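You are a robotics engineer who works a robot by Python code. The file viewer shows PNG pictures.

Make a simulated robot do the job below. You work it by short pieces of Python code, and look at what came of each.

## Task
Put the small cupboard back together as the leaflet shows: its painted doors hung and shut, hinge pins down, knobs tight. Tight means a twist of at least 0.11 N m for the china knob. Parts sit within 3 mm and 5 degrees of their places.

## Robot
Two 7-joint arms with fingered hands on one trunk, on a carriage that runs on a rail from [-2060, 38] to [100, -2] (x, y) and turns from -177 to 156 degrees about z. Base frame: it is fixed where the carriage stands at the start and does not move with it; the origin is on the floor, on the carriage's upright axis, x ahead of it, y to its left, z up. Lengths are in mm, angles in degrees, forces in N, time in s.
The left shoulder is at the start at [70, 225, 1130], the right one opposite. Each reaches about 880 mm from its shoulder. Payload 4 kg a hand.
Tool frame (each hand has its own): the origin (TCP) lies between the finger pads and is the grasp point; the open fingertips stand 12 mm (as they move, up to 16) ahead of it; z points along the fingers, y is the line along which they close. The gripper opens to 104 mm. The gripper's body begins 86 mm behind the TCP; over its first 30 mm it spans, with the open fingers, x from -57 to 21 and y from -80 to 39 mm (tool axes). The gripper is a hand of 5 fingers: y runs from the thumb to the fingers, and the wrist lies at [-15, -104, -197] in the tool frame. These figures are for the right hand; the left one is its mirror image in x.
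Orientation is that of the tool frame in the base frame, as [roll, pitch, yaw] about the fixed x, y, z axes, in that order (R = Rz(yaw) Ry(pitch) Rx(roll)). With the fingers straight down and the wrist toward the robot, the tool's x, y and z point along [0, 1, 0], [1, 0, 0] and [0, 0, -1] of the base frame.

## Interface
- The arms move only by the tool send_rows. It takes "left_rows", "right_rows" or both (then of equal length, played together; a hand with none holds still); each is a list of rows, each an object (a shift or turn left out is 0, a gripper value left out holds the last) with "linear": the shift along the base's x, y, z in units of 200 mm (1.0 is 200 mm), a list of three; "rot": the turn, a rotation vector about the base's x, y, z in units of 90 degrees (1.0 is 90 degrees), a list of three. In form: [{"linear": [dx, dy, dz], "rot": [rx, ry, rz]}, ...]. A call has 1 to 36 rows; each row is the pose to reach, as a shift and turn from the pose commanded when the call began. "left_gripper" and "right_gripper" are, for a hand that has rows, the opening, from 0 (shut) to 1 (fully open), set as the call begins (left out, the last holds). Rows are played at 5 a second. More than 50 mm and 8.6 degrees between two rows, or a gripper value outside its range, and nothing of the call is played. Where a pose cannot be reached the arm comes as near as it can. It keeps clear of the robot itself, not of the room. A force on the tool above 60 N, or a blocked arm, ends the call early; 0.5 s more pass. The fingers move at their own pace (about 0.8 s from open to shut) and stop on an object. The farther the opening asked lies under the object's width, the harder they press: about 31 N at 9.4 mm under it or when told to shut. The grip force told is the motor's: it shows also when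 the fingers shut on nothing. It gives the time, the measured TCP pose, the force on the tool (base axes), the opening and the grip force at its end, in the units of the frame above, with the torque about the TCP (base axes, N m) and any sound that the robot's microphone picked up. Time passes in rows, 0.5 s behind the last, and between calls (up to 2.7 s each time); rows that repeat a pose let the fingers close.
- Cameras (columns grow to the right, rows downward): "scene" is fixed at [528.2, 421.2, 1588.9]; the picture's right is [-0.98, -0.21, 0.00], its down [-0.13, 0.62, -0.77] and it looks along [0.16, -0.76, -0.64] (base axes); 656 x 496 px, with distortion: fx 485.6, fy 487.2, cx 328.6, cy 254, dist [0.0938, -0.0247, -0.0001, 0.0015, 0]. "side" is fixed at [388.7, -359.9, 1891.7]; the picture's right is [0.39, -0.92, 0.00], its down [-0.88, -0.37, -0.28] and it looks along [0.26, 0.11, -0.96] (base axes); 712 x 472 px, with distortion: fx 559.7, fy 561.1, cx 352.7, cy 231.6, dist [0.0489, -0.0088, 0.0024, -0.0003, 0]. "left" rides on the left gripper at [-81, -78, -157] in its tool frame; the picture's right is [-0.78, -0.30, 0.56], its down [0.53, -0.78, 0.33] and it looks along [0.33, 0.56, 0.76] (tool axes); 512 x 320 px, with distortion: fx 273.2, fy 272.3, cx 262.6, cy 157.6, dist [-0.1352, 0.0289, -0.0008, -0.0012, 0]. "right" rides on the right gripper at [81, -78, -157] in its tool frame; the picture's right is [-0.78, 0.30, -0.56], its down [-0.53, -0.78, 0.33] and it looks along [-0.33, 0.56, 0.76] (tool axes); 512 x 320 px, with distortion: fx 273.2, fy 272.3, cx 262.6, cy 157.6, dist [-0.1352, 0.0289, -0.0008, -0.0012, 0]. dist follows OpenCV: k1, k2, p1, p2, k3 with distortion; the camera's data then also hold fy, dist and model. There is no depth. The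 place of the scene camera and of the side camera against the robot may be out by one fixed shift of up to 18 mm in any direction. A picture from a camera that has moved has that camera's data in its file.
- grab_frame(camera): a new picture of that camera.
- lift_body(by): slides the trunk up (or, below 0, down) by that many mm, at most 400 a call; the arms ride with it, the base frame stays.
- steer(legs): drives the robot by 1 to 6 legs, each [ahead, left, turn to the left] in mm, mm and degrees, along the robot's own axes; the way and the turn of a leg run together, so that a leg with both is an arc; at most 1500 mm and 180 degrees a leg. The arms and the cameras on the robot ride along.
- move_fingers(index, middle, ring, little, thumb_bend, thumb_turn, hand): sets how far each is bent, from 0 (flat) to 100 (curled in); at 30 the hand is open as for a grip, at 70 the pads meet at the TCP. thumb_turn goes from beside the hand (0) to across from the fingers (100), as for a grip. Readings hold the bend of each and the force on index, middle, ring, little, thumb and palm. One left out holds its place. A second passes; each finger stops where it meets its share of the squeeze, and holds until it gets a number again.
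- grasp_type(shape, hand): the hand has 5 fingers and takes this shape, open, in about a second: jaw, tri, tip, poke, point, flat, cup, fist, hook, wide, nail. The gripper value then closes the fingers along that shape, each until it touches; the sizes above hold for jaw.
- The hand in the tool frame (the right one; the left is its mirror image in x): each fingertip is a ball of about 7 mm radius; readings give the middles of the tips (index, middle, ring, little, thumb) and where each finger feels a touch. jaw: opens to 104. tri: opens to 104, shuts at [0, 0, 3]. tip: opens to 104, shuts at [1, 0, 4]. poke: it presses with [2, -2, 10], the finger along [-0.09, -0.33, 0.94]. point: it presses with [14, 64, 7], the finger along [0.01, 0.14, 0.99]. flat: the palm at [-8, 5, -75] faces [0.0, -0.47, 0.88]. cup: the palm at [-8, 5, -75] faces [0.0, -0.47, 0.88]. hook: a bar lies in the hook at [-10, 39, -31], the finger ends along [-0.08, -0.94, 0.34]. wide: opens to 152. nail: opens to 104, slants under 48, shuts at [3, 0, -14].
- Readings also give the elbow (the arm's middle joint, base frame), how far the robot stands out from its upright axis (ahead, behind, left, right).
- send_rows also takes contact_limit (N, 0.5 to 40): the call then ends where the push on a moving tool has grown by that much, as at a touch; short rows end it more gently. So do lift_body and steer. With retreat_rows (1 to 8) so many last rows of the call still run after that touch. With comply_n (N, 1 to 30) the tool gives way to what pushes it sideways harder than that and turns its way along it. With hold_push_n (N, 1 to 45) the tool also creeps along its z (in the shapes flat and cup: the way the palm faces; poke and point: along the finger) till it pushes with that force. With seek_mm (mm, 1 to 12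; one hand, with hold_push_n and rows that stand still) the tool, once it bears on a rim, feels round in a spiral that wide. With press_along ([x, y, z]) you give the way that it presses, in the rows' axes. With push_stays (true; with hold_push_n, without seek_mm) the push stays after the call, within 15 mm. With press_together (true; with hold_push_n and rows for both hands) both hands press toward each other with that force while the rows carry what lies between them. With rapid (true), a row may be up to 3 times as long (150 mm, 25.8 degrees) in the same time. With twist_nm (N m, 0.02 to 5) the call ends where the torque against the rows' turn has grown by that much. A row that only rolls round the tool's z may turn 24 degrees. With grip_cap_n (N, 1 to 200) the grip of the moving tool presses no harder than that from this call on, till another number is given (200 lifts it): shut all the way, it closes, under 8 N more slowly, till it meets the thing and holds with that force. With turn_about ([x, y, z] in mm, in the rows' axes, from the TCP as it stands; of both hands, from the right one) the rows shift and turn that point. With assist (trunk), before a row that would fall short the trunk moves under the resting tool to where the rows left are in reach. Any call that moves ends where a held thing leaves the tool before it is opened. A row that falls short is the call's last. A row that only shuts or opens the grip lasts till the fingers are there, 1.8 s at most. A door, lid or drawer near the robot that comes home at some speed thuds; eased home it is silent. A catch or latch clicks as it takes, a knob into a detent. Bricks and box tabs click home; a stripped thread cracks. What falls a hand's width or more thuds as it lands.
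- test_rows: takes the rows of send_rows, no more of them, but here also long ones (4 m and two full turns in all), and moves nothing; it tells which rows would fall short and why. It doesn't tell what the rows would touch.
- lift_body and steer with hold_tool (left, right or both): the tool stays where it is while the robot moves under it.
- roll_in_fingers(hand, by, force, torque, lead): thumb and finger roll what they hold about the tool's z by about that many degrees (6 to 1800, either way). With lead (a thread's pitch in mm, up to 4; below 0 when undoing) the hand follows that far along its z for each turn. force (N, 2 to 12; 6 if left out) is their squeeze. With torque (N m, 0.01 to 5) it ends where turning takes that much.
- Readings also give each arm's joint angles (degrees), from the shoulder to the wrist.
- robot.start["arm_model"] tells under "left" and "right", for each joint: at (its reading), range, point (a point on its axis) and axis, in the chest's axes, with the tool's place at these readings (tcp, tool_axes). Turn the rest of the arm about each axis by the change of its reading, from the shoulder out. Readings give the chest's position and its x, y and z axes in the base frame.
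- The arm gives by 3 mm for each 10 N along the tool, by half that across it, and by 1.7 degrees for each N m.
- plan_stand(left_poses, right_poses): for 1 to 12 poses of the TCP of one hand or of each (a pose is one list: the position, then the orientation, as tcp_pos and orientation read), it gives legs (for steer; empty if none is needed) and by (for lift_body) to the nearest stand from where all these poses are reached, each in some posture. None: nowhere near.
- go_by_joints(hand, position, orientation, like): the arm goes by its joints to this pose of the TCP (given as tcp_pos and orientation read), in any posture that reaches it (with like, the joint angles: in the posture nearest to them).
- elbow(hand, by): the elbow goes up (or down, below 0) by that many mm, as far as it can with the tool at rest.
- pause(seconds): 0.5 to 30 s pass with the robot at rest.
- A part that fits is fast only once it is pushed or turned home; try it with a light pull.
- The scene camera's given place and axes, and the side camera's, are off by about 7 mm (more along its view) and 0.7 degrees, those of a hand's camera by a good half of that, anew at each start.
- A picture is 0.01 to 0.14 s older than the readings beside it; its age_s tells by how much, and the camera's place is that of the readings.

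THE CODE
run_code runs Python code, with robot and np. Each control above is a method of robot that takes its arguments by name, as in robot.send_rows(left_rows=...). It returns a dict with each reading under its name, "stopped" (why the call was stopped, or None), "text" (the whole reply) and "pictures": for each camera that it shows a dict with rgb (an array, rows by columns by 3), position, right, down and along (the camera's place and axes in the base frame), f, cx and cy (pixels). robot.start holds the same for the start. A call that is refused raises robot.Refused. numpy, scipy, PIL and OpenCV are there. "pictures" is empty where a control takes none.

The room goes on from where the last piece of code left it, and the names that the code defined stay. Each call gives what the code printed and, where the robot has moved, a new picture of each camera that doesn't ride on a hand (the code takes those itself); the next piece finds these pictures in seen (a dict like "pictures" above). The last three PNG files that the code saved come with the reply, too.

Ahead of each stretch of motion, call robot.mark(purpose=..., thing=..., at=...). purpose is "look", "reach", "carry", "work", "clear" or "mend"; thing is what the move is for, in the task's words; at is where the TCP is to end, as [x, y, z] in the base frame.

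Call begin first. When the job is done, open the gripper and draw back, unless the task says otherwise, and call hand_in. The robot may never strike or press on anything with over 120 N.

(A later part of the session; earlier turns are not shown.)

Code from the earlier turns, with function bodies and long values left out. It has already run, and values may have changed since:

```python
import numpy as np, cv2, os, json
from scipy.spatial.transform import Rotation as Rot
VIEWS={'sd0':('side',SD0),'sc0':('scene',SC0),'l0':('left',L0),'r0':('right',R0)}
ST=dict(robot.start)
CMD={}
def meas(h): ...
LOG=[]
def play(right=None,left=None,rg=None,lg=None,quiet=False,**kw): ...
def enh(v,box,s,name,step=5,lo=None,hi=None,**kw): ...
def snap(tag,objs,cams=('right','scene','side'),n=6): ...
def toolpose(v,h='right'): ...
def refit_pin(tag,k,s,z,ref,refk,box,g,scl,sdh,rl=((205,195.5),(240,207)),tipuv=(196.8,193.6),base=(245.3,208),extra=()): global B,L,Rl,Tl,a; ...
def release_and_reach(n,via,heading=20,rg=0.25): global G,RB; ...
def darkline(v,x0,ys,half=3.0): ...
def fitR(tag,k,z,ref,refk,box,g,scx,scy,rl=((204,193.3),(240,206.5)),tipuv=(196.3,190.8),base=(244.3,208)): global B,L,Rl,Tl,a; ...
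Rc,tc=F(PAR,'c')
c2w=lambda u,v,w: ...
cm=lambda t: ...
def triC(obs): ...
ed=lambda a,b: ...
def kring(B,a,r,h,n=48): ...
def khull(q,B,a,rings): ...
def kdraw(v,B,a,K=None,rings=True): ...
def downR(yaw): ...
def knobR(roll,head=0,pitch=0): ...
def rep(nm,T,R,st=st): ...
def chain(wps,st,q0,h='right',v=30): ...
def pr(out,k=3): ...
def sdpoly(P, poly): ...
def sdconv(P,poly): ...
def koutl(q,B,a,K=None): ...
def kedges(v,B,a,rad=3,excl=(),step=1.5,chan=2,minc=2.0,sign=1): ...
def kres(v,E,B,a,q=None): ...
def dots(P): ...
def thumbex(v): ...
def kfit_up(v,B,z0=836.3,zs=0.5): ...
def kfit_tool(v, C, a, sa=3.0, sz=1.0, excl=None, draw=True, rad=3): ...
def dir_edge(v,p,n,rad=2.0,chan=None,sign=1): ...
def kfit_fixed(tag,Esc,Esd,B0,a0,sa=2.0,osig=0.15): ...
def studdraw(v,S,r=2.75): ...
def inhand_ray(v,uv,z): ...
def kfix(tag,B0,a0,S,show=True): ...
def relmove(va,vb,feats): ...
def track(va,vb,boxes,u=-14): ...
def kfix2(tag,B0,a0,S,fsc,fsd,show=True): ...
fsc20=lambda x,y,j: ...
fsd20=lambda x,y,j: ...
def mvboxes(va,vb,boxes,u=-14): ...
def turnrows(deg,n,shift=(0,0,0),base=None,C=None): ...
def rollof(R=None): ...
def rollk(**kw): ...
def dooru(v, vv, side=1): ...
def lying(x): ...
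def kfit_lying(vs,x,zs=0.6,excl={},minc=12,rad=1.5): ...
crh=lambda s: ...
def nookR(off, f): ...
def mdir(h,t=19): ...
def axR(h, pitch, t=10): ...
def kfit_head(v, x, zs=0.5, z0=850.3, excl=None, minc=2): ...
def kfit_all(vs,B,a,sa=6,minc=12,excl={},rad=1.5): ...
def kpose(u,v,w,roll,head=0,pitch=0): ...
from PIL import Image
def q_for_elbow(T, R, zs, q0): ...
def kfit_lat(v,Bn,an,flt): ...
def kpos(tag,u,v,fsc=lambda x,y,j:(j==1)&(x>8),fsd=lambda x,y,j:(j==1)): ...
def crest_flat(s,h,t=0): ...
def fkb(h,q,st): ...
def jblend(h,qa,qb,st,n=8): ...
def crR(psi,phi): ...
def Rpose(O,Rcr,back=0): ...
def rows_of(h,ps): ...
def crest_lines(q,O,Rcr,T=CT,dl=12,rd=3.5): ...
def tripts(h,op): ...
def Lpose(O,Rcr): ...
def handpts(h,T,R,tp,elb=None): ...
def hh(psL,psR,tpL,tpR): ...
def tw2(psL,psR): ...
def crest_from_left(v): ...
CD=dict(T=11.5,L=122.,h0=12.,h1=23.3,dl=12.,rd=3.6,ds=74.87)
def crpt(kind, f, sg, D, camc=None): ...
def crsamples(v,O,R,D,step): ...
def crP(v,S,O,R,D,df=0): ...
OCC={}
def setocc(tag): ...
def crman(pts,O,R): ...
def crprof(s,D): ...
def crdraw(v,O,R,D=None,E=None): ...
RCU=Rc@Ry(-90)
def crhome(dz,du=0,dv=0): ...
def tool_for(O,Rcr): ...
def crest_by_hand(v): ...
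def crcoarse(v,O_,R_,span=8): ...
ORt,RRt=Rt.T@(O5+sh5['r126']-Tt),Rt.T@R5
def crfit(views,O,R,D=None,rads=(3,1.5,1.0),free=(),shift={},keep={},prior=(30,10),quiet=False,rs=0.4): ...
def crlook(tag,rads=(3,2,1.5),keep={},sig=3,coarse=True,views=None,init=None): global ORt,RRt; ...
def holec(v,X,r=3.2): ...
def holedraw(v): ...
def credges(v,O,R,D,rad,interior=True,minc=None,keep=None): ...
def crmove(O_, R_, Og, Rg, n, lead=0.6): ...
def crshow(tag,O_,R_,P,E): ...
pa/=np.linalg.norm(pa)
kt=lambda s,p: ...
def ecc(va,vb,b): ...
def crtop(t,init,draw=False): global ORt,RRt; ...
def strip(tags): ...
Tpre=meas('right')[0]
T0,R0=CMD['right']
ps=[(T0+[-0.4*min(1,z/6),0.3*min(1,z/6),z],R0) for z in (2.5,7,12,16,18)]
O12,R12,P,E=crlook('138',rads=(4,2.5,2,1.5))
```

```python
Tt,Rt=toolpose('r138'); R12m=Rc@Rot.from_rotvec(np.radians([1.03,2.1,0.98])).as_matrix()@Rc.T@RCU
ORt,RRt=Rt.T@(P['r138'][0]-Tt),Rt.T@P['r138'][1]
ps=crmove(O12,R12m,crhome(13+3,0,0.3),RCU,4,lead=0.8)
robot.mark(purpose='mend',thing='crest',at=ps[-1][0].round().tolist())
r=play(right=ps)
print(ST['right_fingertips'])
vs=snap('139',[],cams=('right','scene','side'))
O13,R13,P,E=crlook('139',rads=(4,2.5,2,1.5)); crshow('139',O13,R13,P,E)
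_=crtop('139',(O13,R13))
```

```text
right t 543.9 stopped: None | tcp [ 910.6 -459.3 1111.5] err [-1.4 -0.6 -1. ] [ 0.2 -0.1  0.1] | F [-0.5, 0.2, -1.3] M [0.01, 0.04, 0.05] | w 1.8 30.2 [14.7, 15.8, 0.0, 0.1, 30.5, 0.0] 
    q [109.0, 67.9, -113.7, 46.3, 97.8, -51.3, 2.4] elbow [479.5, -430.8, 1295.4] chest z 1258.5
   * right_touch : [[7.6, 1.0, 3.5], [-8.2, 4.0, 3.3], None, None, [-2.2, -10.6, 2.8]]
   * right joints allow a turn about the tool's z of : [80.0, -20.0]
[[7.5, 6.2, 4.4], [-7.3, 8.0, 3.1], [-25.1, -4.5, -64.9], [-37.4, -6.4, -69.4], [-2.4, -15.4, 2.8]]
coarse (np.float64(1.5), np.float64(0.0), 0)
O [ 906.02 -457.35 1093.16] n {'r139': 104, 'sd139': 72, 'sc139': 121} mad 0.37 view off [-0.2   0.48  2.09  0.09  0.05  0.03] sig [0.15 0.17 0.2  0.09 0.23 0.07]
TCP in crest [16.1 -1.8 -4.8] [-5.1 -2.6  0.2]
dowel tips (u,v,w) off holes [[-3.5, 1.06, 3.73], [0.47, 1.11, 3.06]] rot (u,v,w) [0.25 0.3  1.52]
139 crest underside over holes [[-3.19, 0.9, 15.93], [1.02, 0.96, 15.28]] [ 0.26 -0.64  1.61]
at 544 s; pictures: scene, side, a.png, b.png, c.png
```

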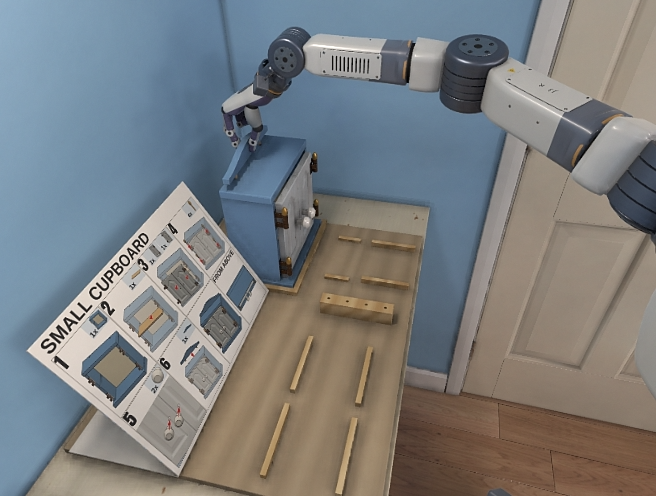

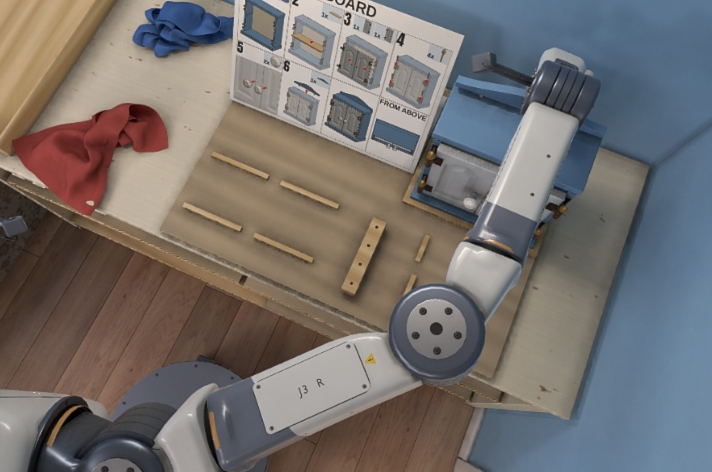

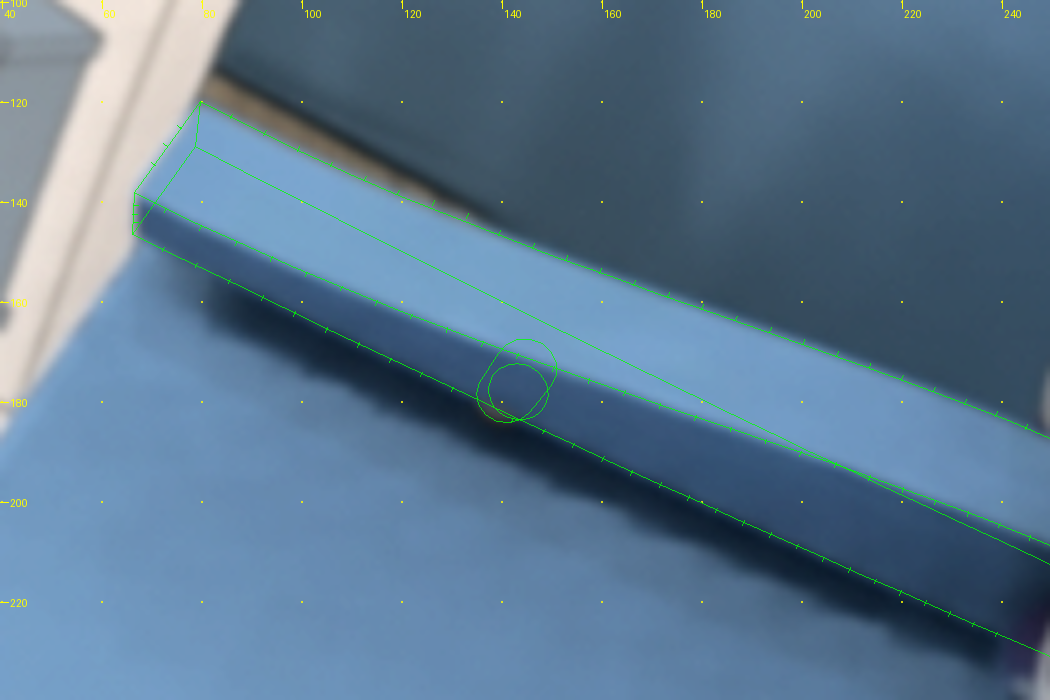

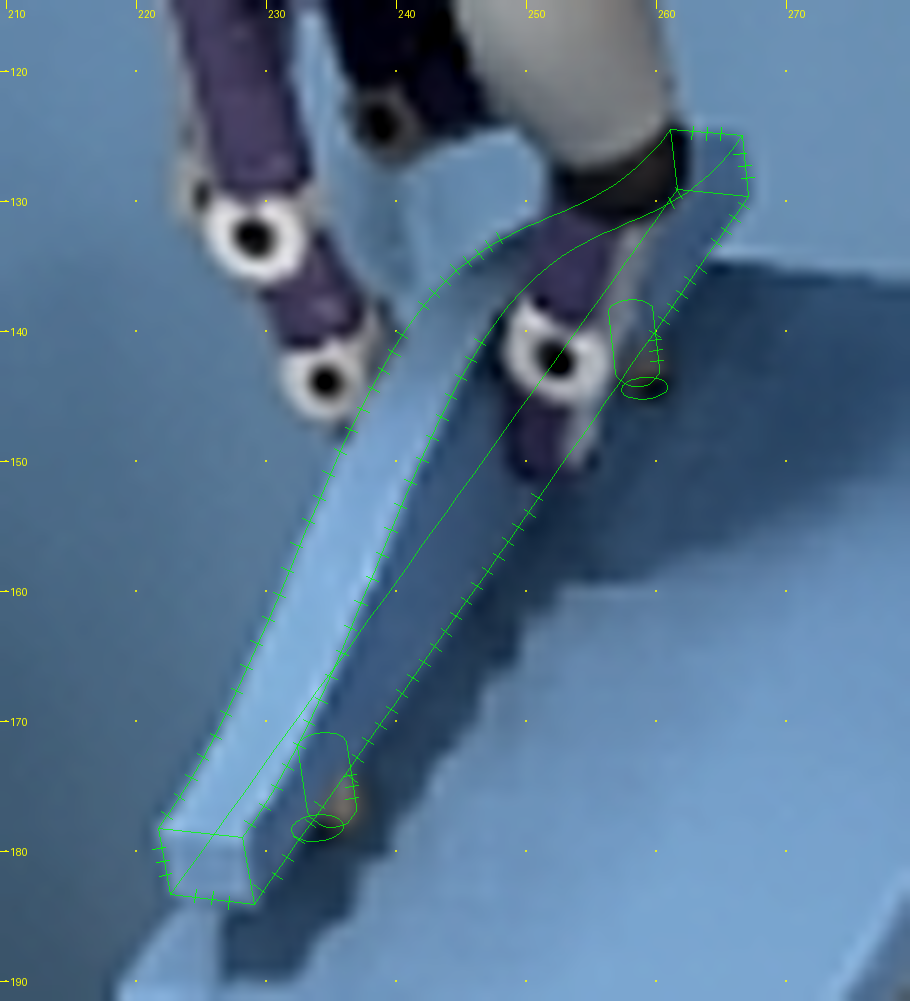

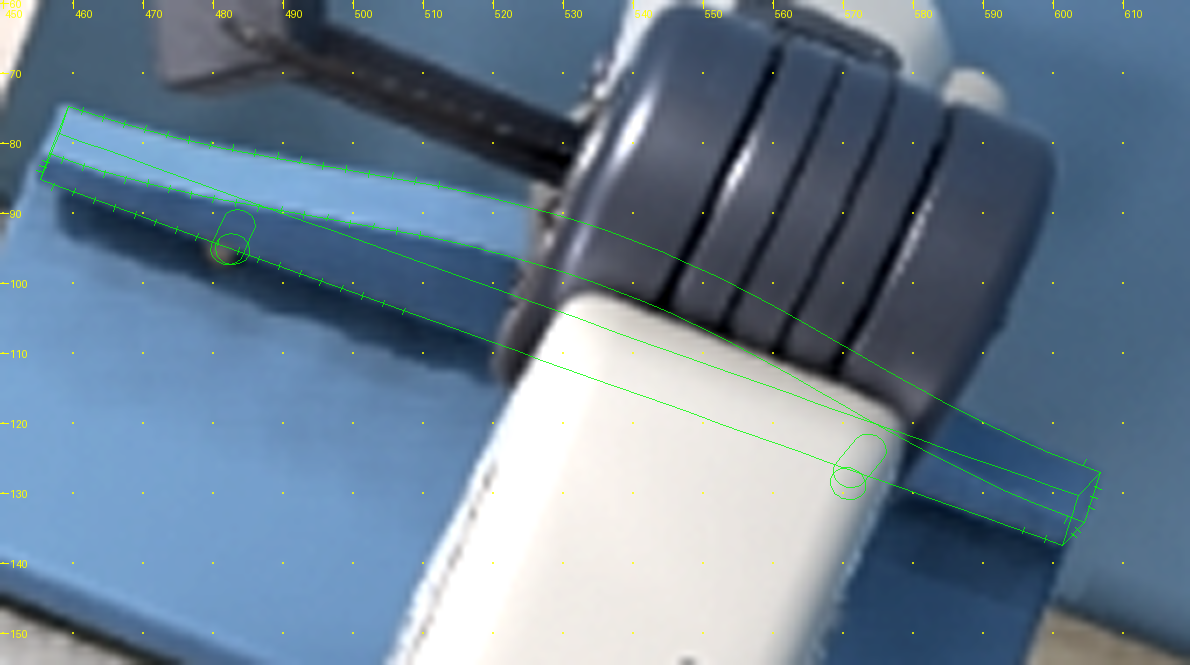

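```python
R13m=Rc@Rot.from_rotvec(np.radians([0.25,0.0,1.6])).as_matrix()@Rc.T@RCU
ps=crmove(O13+Rc@[0.2,0,0],R13m,crhome(13+1.8,0,0.4),RCU,2,lead=1.0)
r=play(right=ps)
print(ST['right_fingertips'])
vs=snap('140',[],cams=('right','scene','side'))
O14,R14,P,E=crlook('140',rads=(3,2,1.5)); crshow('140',O14,R14,P,E)
_=crtop('140',(O14,R14))
```

```text
right t 544.7 stopped: None | tcp [ 913.1 -460.3 1110.8] err [-0.1 -0.8 -1.1] [-0.1 -0.1 -0. ] | F [-0.4, -0.6, -0.1] M [0.02, 0.02, -0.02] | w 1.8 30.3 [14.8, 15.8, 0.0, 0.0, 30.5, 0.0] 
    q [109.2, 67.7, -114.3, 46.8, 96.0, -51.0, 5.3] elbow [480.5, -429.4, 1300.7] chest z 1258.5
   * right_touch : [[8.8, 2.0, 3.8], [-7.4, 3.9, 3.3], None, None, [-1.3, -10.2, 2.5]]
   * right joints allow a turn about the tool's z of : [70.0, -30.0]
[[7.5, 6.2, 4.4], [-7.3, 8.0, 3.1], [-25.1, -4.5, -64.9], [-37.4, -6.4, -69.4], [-2.4, -15.4, 2.8]]
coarse (np.float64(1.0), np.float64(-2.0), 0)
O [ 907.14 -456.49 1092.57] n {'r140': 98, 'sd140': 62, 'sc140': 118} mad 0.33 view off [ 0.52 -0.67  1.82  0.08  0.04 -0.01] sig [0.16 0.23 0.21 0.09 0.24 0.07]
TCP in crest [16.3 -2.2 -4.6] [-5.2 -2.6  0.2]
dowel tips (u,v,w) off holes [[-0.31, 1.86, 2.51], [-0.49, 1.86, 3.11]] rot (u,v,w) [-0.23  0.24 -0.07]
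140 crest underside over holes [[-0.1, 2.31, 14.79], [0.15, 2.31, 15.39]] [-0.23 -1.    0.1 ]
at 545 s; pictures: scene, side, a.png, b.png, c.png
```

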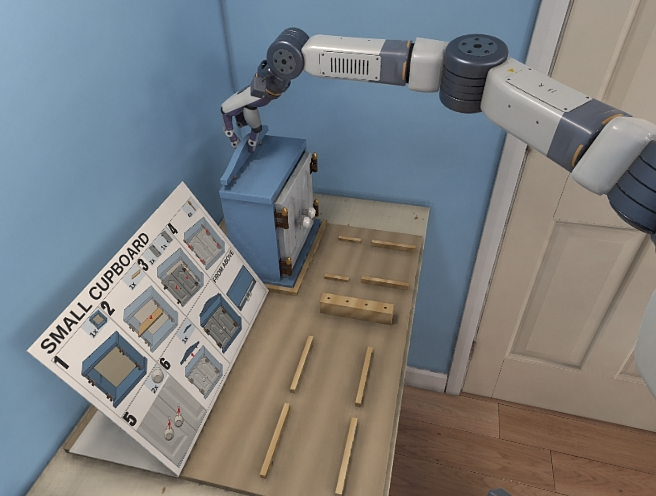

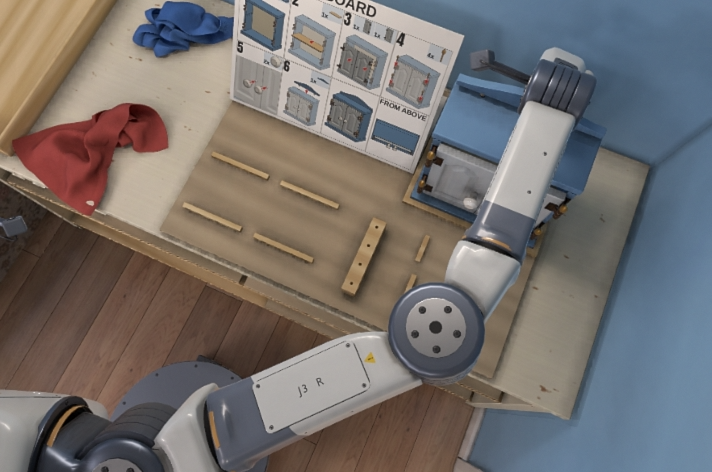

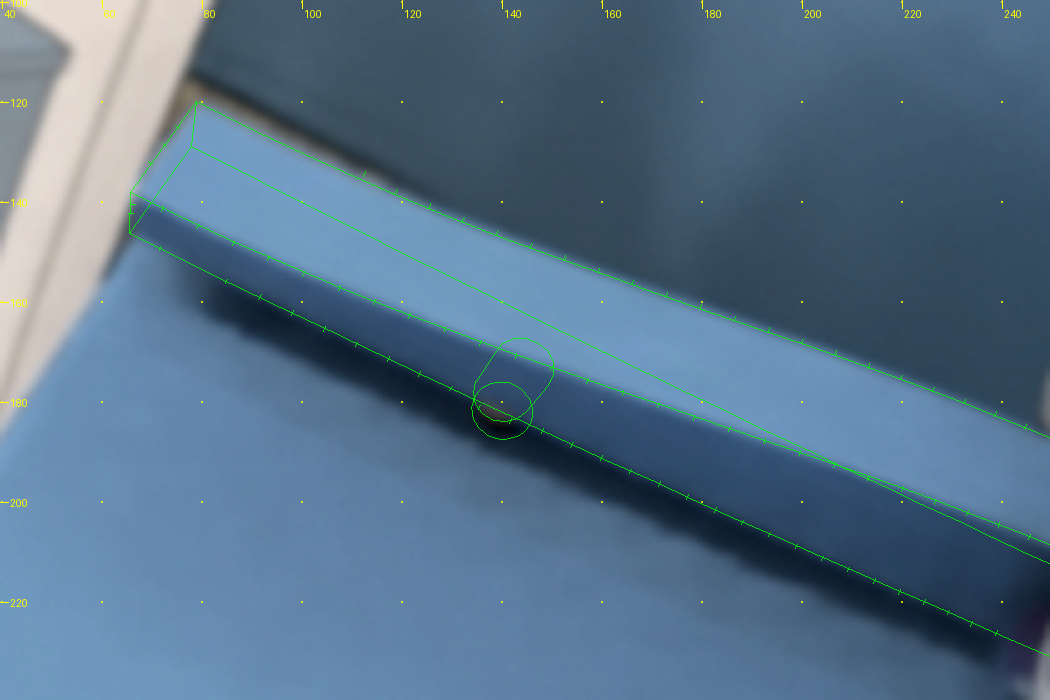

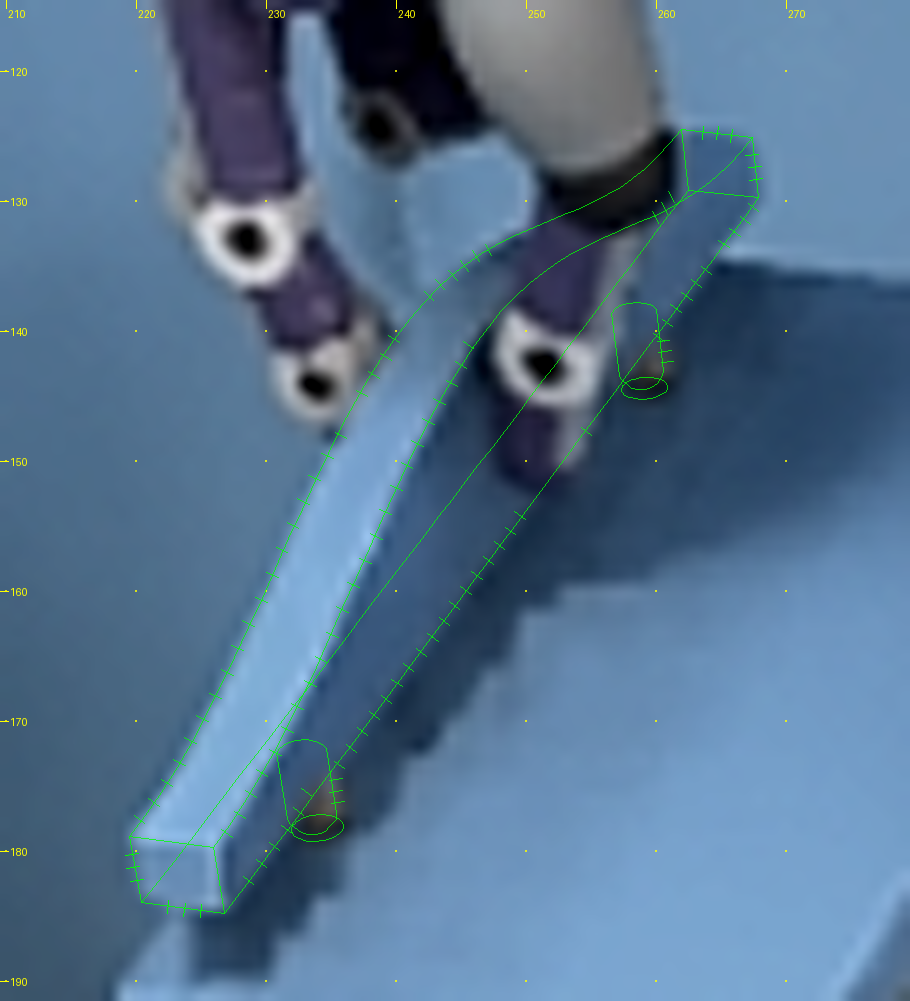

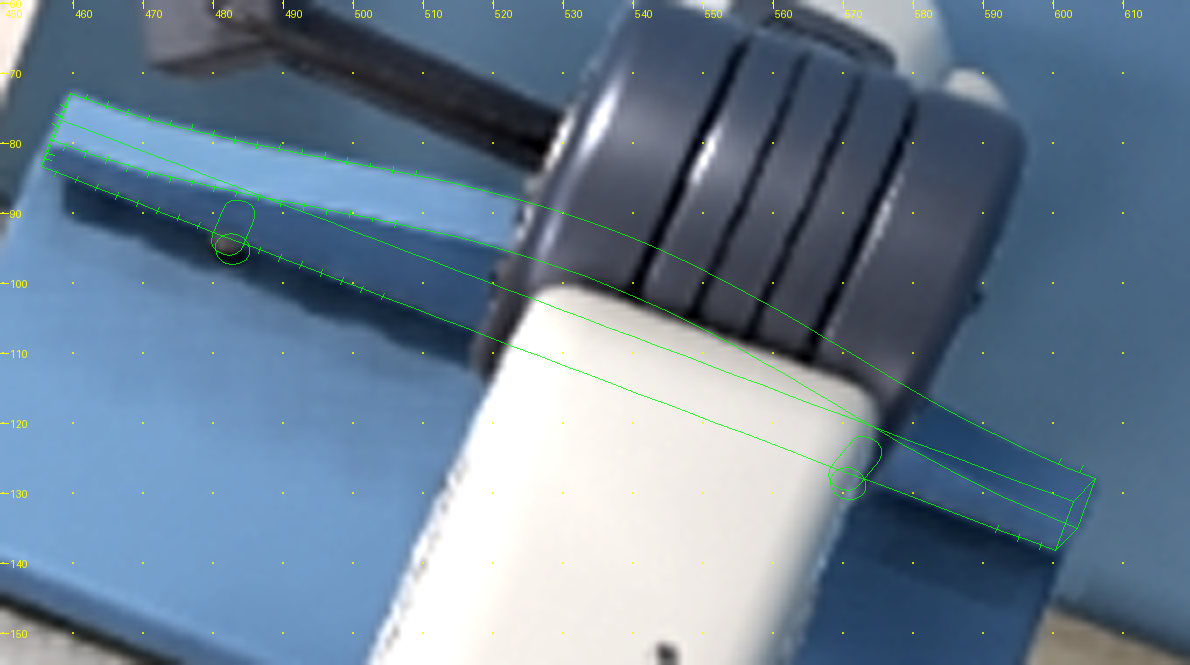

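```python
T0,R0=CMD['right']; Tpre=meas('right')[0]; lat=Rc@np.array([0.2,-1.3,0])
ps=[(T0+lat+[0,0,-z],R0) for z in [0.4]+list(np.arange(1.5,24,1.5))]
robot.mark(purpose='work',thing='crest',at=(Tpre-[0,0,14]).round().tolist())
r=play(right=ps,contact_limit=8)
print('moved',Rc.T@(meas('right')[0]-Tpre),ST['right_fingertips'])
vs=snap('141',[],cams=('right','scene','side'))
dz=(meas('right')[0]-Tpre)[2]
O15,R15=crtop('141',(crhome(15+dz,0,0.4),RCU)); strip(('136','140','141'))
```

```text
right t 548.5 stopped: stopped in row 16 (right hand): the force on the tool changed by as much as was asked; the commanded pose now lies on the row's line, as far along as the tool got | tcp [ 912.2 -461.2 1095.4] err [-1.2 -0.4  6. ] [-0.2 -0.2  0.1] | F [0.8, -0.3, 2.2] M [0.03, -0.01, 0.05] | w 2.3 29.6 [16.4, 15.9, 0.0, 0.0, 31.8, 0.1] 
    q [106.9, 68.0, -113.4, 46.7, 96.5, -49.4, 5.0] elbow [479.9, -430.5, 1292.5] chest z 1258.1
   * right_touch : [[7.8, 1.6, 3.7], [-8.3, 4.8, 2.7], None, None, [-1.1, -11.7, 3.4]]
   * right joints allow a turn about the tool's z of : [70.0, -30.0]
   * stopped in row 16 (right hand) : the force on the tool changed by as much as was asked; the commanded pose now lies on the row's line, as far along as the tool got
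moved [ -0.88363034  -0.91607719 -15.4       ] [[8.8, 6.7, 4.0], [-9.1, 8.4, 2.7], [-25.1, -4.5, -64.9], [-37.4, -6.4, -69.4], [-2.8, -16.1, 3.8]]
141 crest underside over holes [[0.02, 0.4, 1.15], [-0.05, 0.4, 0.89]] [ 0.1  -0.89 -0.03]
at 549 s; pictures: scene, side, a.png
```

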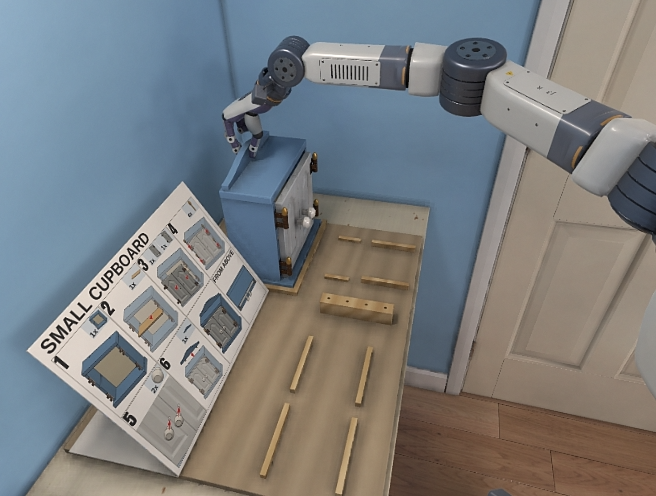

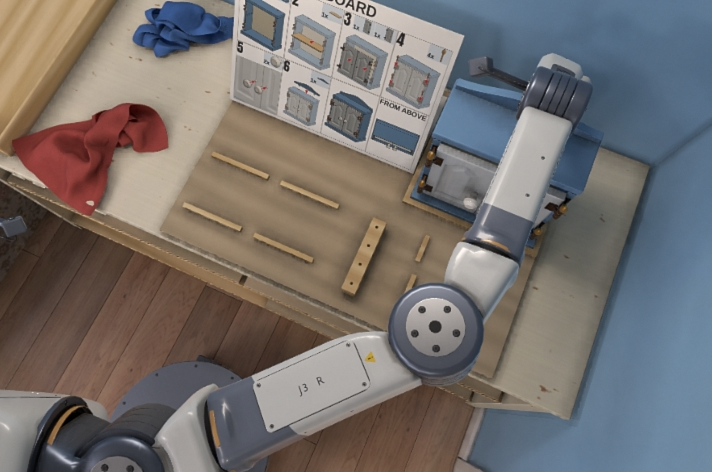

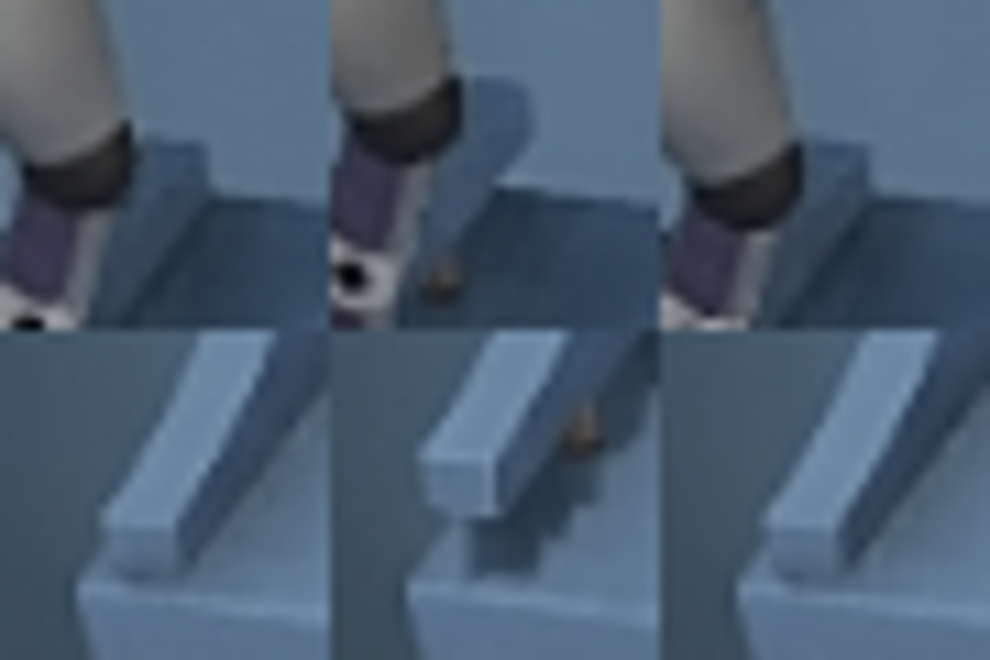

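```python
T0,R0=CMD['right']; Tpre=meas('right')[0]
robot.mark(purpose='work',thing='crest',at=Tpre.round().tolist())
r=play(right=[(T0,R0)]*7,hold_push_n=20,press_along=pa.tolist())
print('moved',Rc.T@(meas('right')[0]-Tpre))
vs=snap('142',[],cams=('right','scene','side'))
_=crtop('142',(crhome(1,0,0.4),RCU))
F=r['right_ft_force'][2]; up=F/1.4+3.0; T0,R0=CMD['right']; Tpre=meas('right')[0]
r=play(right=[(T0+[0,0.06*f*up,f*up],R0) for f in (0.25,0.55,0.78,0.92,1,1,1)])
print('up',up,'moved',Rc.T@(meas('right')[0]-Tpre))
vs=snap('143',[],cams=('right','scene','side'))
_=crtop('143',(crhome(2,0,0.4),RCU)); strip(('141','142','143'))
```

```text
right t 550.1 stopped: None | tcp [ 911.2 -460.5 1096. ] err [-1.   0.7  0.6] [ 0.1 -0.7 -0.3] | F [1.2, -1.4, 19.8] M [0.01, 0.01, -0.03] | w 2.2 29.5 [17.1, 16.3, 0.0, 0.0, 31.9, 0.0] 
    q [106.1, 68.2, -112.9, 46.8, 96.4, -48.4, 5.3] elbow [479.4, -430.1, 1289.8] chest z 1257.4
   * left_mean force : [0.03, -0.07, 0.26]
   * right_mean force : [2.25, -2.15, 14.3]
   * right_touch : [[7.7, 3.3, 4.7], [-8.6, 4.7, 3.8], None, None, [-1.9, -10.0, 2.8]]
   * right joints allow a turn about the tool's z of : [80.0, -30.0]
moved [-1.01245574  0.68186024  0.6       ]
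142 crest underside over holes [[-0.58, 0.24, 1.5], [-0.31, 0.24, 0.67]] [ 0.32 -0.81  0.1 ]
right t 551.8 stopped: None | tcp [ 912.6 -460.7 1099.1] err [  1.4  -1.2 -14. ] [0.1 0.8 0.3] | F [-0.6, 0.5, -1.4] M [-0.01, 0.0, -0.08] | w 1.5 29.8 [15.2, 13.7, 0.0, 0.0, 29.1, 0.0] 
    q [106.8, 68.0, -112.4, 46.8, 95.6, -50.1, 5.2] elbow [479.5, -430.2, 1293.7] chest z 1257.5
   * left_mean force : [0.41, 0.42, -0.38]
   * right_mean force : [-0.21, 0.7, -0.73]
   * right_touch : [[8.0, 3.1, 3.9], [-9.4, 4.1, 3.2], None, None, [-1.5, -10.0, 2.6]]
   * right joints allow a turn about the tool's z of : [70.0, -30.0]
up 17.142857142857146 moved [ 1.40337773 -0.17473107  3.1       ]
143 crest underside over holes [[0.25, 0.26, 4.77], [-0.01, 0.28, 2.33]] [ 0.93  0.98 -0.09]
at 552 s; pictures: scene, side, a.png
```

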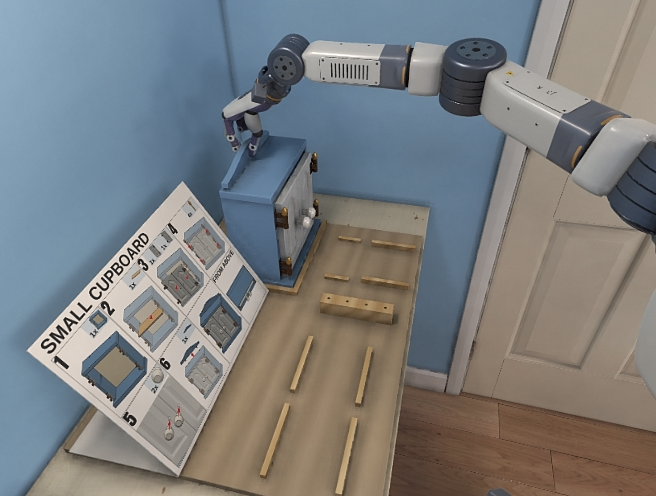

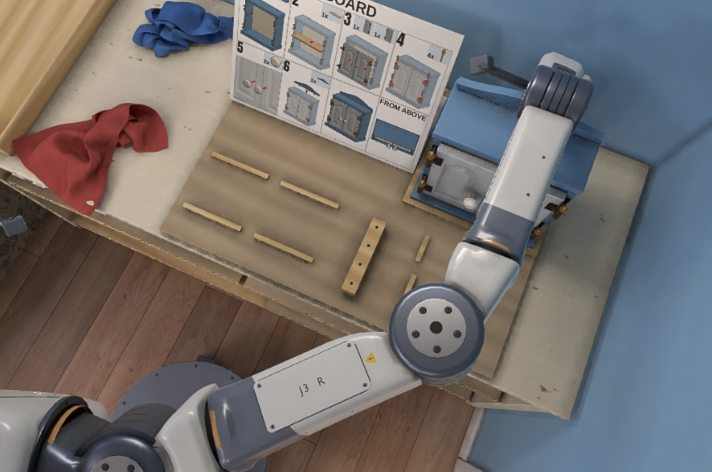

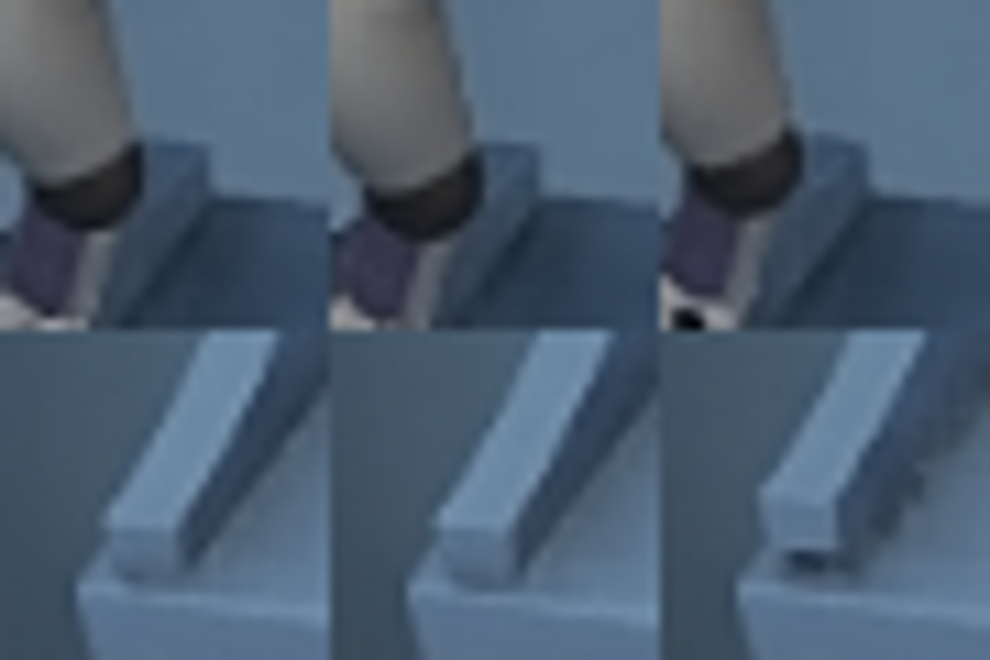

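```python
for l in LOG:
    F=np.array(l['right_ft_force']); ex={k:v for k,v in l.items() if ('sound' in k or 'click' in k or 'heard' in k or 'seek' in k or 'micro' in k)}
    if l['time']<330 and (np.abs(F).max()>1.9 or ex or l['stopped']): print(l['time'],l['right_tcp_pos'],F.tolist(),l.get('right_mean force'),l['right_grip_width'],(l['stopped'] or '')[:18],ex)
print(sorted(VIEWS.keys(),key=lambda s:(s[0],len(s),s))[:60])
```

```text
8.7 [583.2, -458.7, 853.1] [2.0, -0.2, 0.9] [0.32, -0.03, 0.1] 90.5  {}
14.9 [780.2, -453.5, 966.1] [-1.6, -1.4, -2.4] None 91.4  {}
32.3 [801.6, -460.3, 962.1] [-5.1, 2.1, 0.0] None 0.1  {}
33.2 [802.9, -460.3, 963.9] [-7.5, 0.3, 1.7] None 0.1  {}
48.7 [790.3, -404.5, 947.4] [-0.1, -0.2, -3.0] None 100.6  {}
52.5 [800.0, -402.3, 944.8] [0.2, 0.0, -2.7] None 106.0  {}
53.9 [804.0, -404.6, 943.7] [0.6, -0.2, -2.7] None 105.4 stopped in row 3 ( {}
55.5 [802.8, -402.0, 945.1] [0.0, -2.6, -2.8] None 105.0  {}
56.2 [801.0, -402.4, 945.6] [1.0, -2.2, -2.8] None 104.9  {}
65.4 [640.1, -134.4, 855.3] [0.0, -2.0, 2.8] [0.21, -0.44, 1.99] 99.2  {}
73.0 [765.1, -511.6, 954.5] [-0.3, 0.0, -2.2] None 100.9  {}
77.9 [787.4, -514.1, 943.7] [-0.6, 0.6, -3.1] None 101.4  {}
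97.3 [789.3, -337.9, 1051.0] [-1.7, 2.2, 1.0] None 3.9 stopped in row 16  {}
105.2 [787.8, -338.6, 1066.8] [0.0, 0.6, 2.1] None 4.2 stopped in row 7 ( {}
108.5 [788.5, -339.7, 1043.8] [-1.3, 0.1, 2.3] None 2.2  {}
145.0 [783.1, -571.0, 1045.9] [1.6, -2.4, 4.5] None 8.2  {}
169.7 [775.2, -457.3, 913.8] [-2.3, -0.1, -0.1] None 17.6 stopped in row 5 ( {}
172.0 [775.9, -457.1, 944.1] [0.4, 0.1, -2.4] None 20.7  {}
173.1 [777.1, -457.2, 943.8] [-0.8, 0.5, -1.5] None 19.1 stopped in row 3 ( {}
189.5 [774.9, -438.0, 947.9] [-1.0, -0.5, 0.9] None 19.9 stopped in row 7 ( {}
299.6 [773.6, -439.1, 950.5] [-0.1, -0.5, -2.3] None 22.3 stopped in row 10  {}
300.8 [773.9, -439.0, 950.4] [-2.5, 0.4, -0.6] [-2.61, 0.26, -1.15] 22.3  {}
302.7 [774.6, -436.3, 949.4] [-2.7, 0.3, -0.8] None 21.6  {}
305.4 [775.5, -438.2, 950.9] [-2.6, -0.7, -0.9] None 21.5  {}
['l0', 'l1', 'l119', 'l120', 'l121', 'l122', 'l123', 'l124', 'l125', 'l126', 'r0', 'r1', 'r2', 'r3', 'r4', 'r5', 'r6', 'r7', 'r8', 'r9', 'r10', 'r11', 'r12', 'r13', 'r14', 'r15', 'r16', 'r17', 'r18', 'r19', 'r20', 'r21', 'r22', 'r23', 'r24', 'r25', 'r26', 'r27', 'r28', 'r29', 'r30', 'r31', 'r32', 'r33', 'r34', 'r35', 'r36', 'r37', 'r38', 'r39', 'r40', 'r41', 'r42', 'r43', 'r44', 'r45', 'r46', 'r47', 'r48', 'r49']
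at 552 s; pictures: none, as the robot has not moved
```

```python
for l in LOG:
    if 88<l['time']<166: print(l['time'],l['right_tcp_pos'],l['right_ft_force'],l.get('right_mean force'),l['right_grip_width'],(l['stopped'] or '')[:18])
enh('sd118',(228,0,466,172),5,'a.png',step=50,lo=20,hi=230)
enh('sc118',(20,175,275,480),4,'b.png',step=50,lo=20,hi=230)
Image.fromarray(VIEWS['l1'][1]['rgb']).resize((1280,800),Image.BICUBIC).save('c.png')
```

```text
88.1 [571.1, -290.8, 879.1] [0.7, 0.2, 1.4] [0.11, 0.01, 1.15] 5.3 
92.5 [783.3, -339.5, 1096.0] [0.2, -1.6, -0.6] None 4.5 
93.6 [792.9, -339.0, 1084.6] [-0.3, -0.5, -0.4] None 4.5 
97.3 [789.3, -337.9, 1051.0] [-1.7, 2.2, 1.0] None 3.9 stopped in row 16 
99.7 [791.5, -343.5, 1084.1] [-0.7, 0.4, -0.8] None 4.1 
101.3 [787.6, -338.4, 1087.0] [0.7, -0.5, -0.2] None 4.1 
102.1 [787.7, -341.0, 1081.8] [-0.2, -0.7, -0.6] None 4.1 
103.2 [787.1, -339.3, 1075.9] [0.3, 1.0, -0.2] None 4.1 
105.2 [787.8, -338.6, 1066.8] [0.0, 0.6, 2.1] None 4.2 stopped in row 7 (
108.5 [788.5, -339.7, 1043.8] [-1.3, 0.1, 2.3] None 2.2 
110.0 [789.0, -340.5, 1043.5] [0.2, -0.5, -0.3] None 27.9 
113.0 [601.9, -294.7, 882.3] [0.3, 0.5, -1.0] None 27.9 
114.2 [610.4, -291.7, 879.0] [-0.9, 0.2, -0.6] None 27.9 
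116.1 [610.4, -291.4, 879.4] [0.6, 1.0, 1.0] [-0.06, 0.24, 0.19] 7.6 
119.8 [789.3, -341.5, 959.6] [-1.4, 0.0, -0.5] None 7.6 
121.0 [788.7, -340.4, 954.9] [-0.3, 0.2, -0.1] None 6.7 
122.1 [790.8, -340.2, 950.9] [0.8, -0.5, 1.8] None 6.6 
123.7 [790.2, -341.4, 947.9] [1.1, -0.3, -0.7] None 6.6 
126.9 [789.0, -339.6, 916.6] [-0.4, 0.2, 1.5] None 7.4 
128.5 [788.7, -339.8, 915.9] [-0.4, -0.6, 0.1] None 28.0 
131.1 [638.6, -298.6, 885.0] [-0.4, -0.5, -1.3] None 28.0 
132.2 [651.8, -291.8, 880.2] [-0.3, 0.5, -0.3] None 28.0 
132.7 [650.5, -292.1, 878.6] [-0.6, -0.5, 0.3] None 28.0 
135.1 [650.5, -292.1, 878.7] [-0.4, 1.1, 0.2] [-0.03, 0.04, 0.25] 8.5 
139.8 [785.9, -569.4, 1088.3] [0.2, -0.4, -0.2] None 8.1 
140.7 [783.6, -568.9, 1083.4] [-0.3, -0.3, -1.1] None 8.1 
141.8 [784.4, -571.6, 1077.5] [0.5, 0.3, 0.0] None 8.1 
145.0 [783.1, -571.0, 1045.9] [1.6, -2.4, 4.5] None 8.2 
146.3 [768.1, -571.2, 1047.3] [0.7, -0.5, -0.2] None 19.6 
149.3 [681.2, -298.1, 883.0] [0.0, 0.1, 0.2] None 27.7 
150.3 [691.0, -294.4, 878.1] [1.1, 0.4, -0.2] None 27.7 
152.5 [691.4, -293.4, 879.4] [0.0, 0.9, 0.3] [-0.51, 0.12, 0.44] 7.2 
157.3 [779.7, -569.6, 962.8] [0.9, 0.4, -0.3] None 6.6 
158.9 [783.3, -571.4, 955.3] [-0.4, -0.2, 0.0] None 6.6 
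160.2 [783.3, -569.8, 948.5] [0.2, -0.3, -0.8] None 7.1 
164.1 [783.8, -571.9, 916.9] [-0.9, 0.1, 1.8] None 7.7
at 552 s; pictures: a.png, b.png, c.png
```

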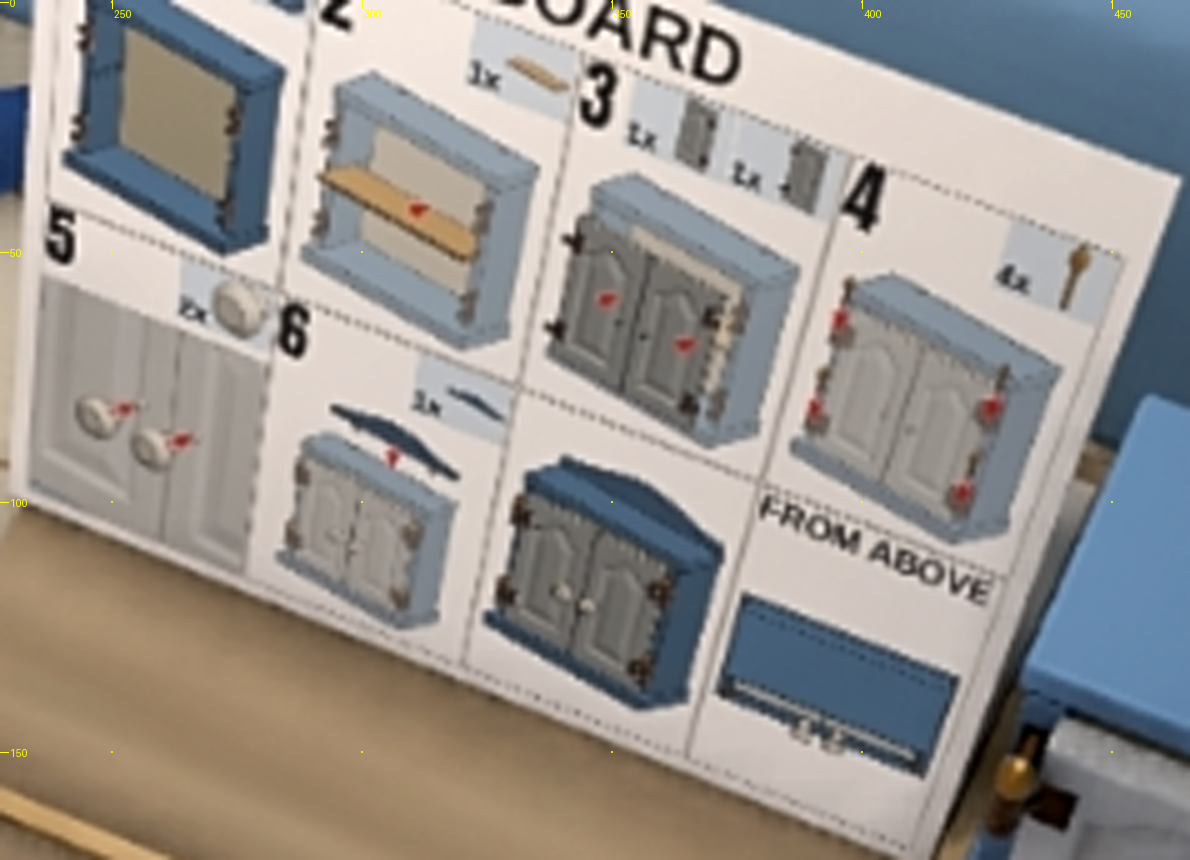

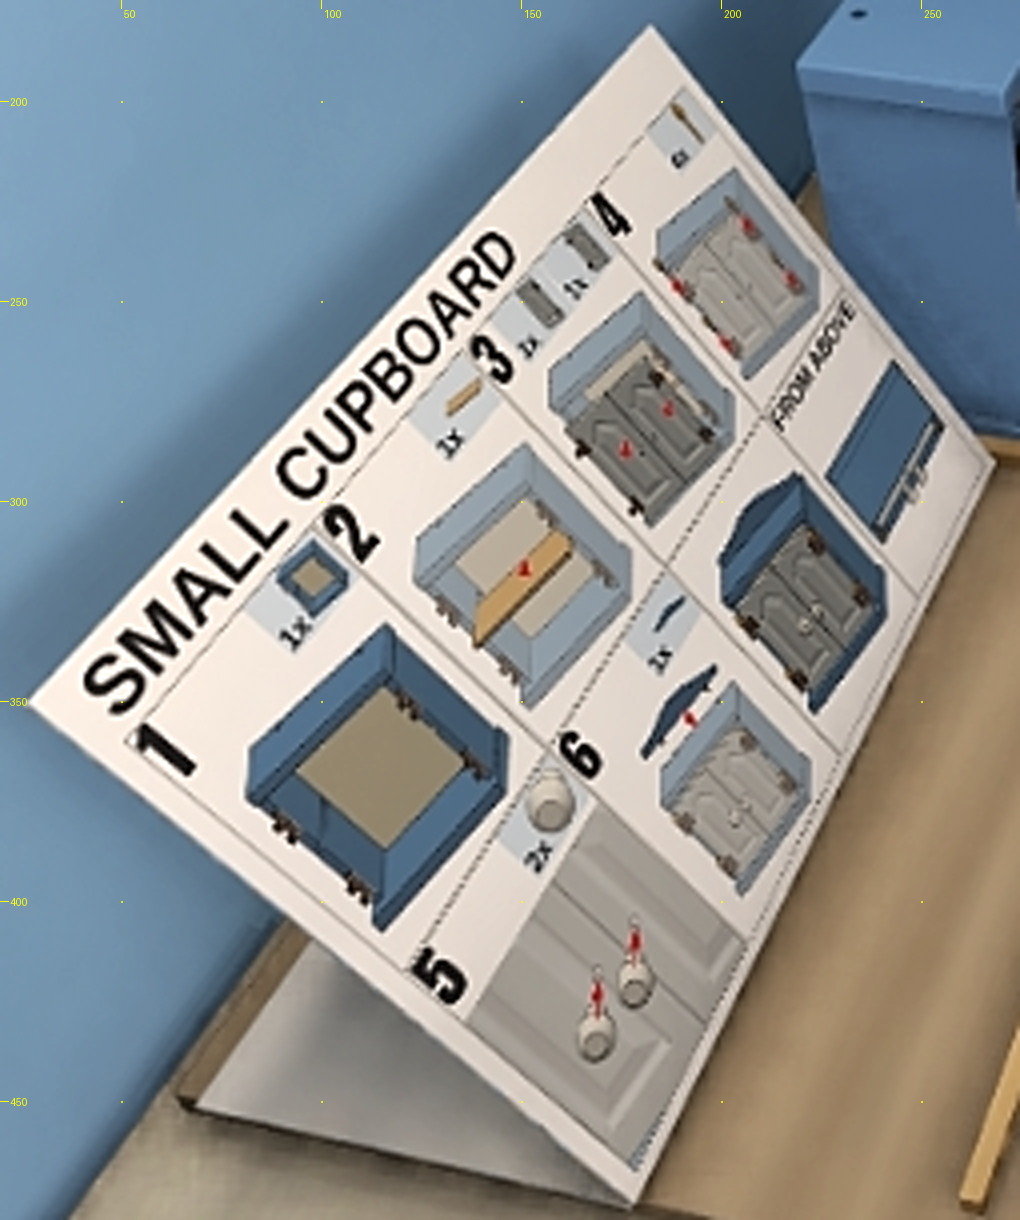

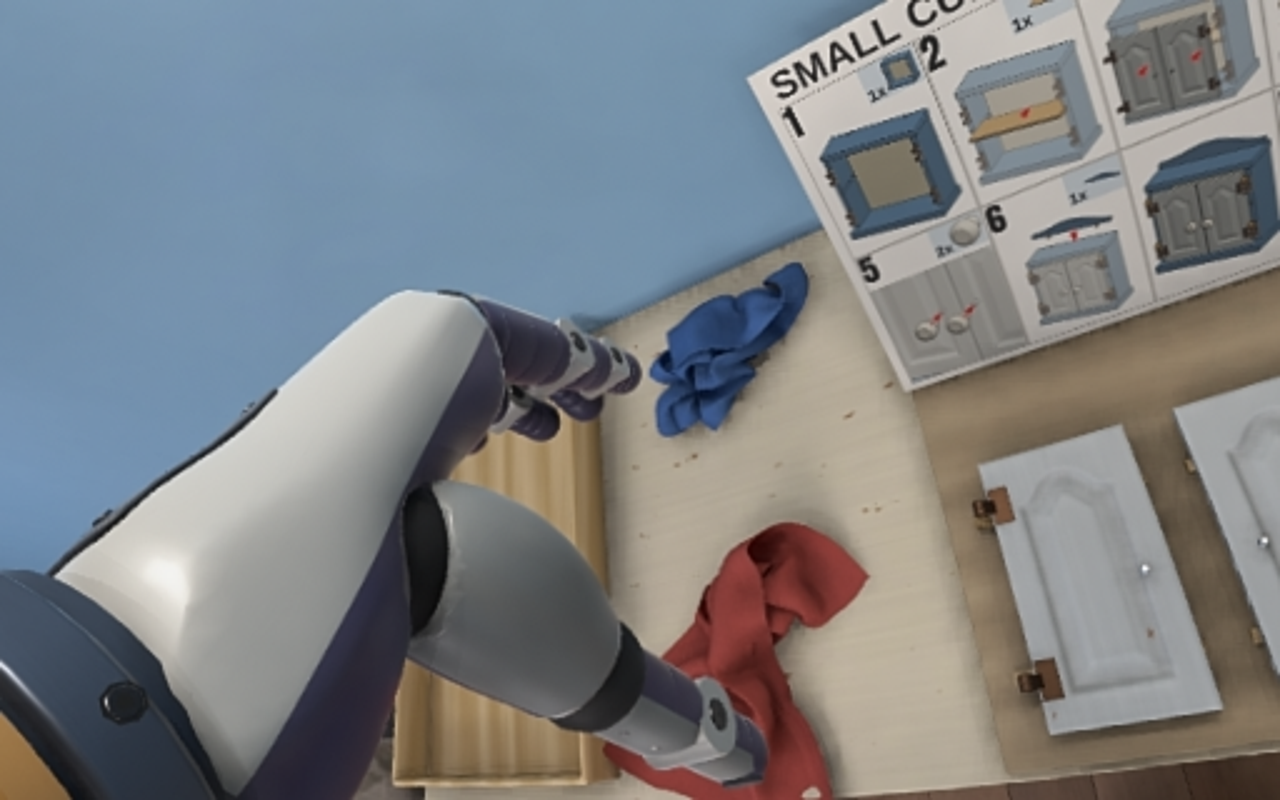

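```python
T0,R0=CMD['right']
ps=[(T0+[0,0,z],R0) for z in (3,9,17,24,28,28,24,18,15)]
robot.mark(purpose='mend',thing='crest',at=ps[-1][0].round().tolist())
r=play(right=ps)
print(ST['right_fingertips'])
vs=snap('144',[],cams=('right','scene','side'))
O16,R16,P,E=crlook('144',rads=(4,2.5,2,1.5)); crshow('144',O16,R16,P,E)
O16t,R16t=crtop('144',(O16,R16))
```

```text
right t 553.9 stopped: None | tcp [ 911.6 -460.9 1115.3] err [-1.  -0.2  1.2] [0. 0. 0.] | F [-0.1, -0.1, 0.8] M [-0.01, -0.01, 0.02] | w 1.6 30.4 [14.8, 15.6, 0.0, 0.0, 30.2, 0.1] 
    q [108.1, 68.1, -110.9, 46.7, 94.2, -52.4, 5.0] elbow [477.9, -431.2, 1292.6] chest z 1257.5
   * right_touch : [[8.3, 1.5, 4.2], [-8.8, 4.0, 2.8], None, None, [-2.0, -10.4, 3.1]]
   * right joints allow a turn about the tool's z of : [70.0, -30.0]
[[9.8, 6.4, 5.0], [-8.8, 7.6, 3.0], [-25.1, -4.5, -64.9], [-37.4, -6.4, -69.4], [-3.1, -15.4, 2.9]]
coarse (np.float64(2.0), np.float64(-1.0), 0)
O [ 906.1  -458.85 1097.39] n {'r144': 99, 'sd144': 66, 'sc144': 124} mad 0.34 view off [-0.03  0.21  1.68  0.11  0.04 -0.05] sig [0.14 0.15 0.18 0.09 0.24 0.07]
TCP in crest [16.3 -1.9 -4.4] [-6.  -4.  -0.3]
dowel tips (u,v,w) off holes [[-2.72, -0.6, 6.88], [-0.68, -0.58, 8.4]] rot (u,v,w) [-0.59  1.68  0.77]
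144 crest underside over holes [[-1.87, -0.84, 18.71], [0.1, -0.81, 20.61]] [-0.73  0.68  0.75]
at 554 s; pictures: scene, side, a.png, b.png, c.png
```

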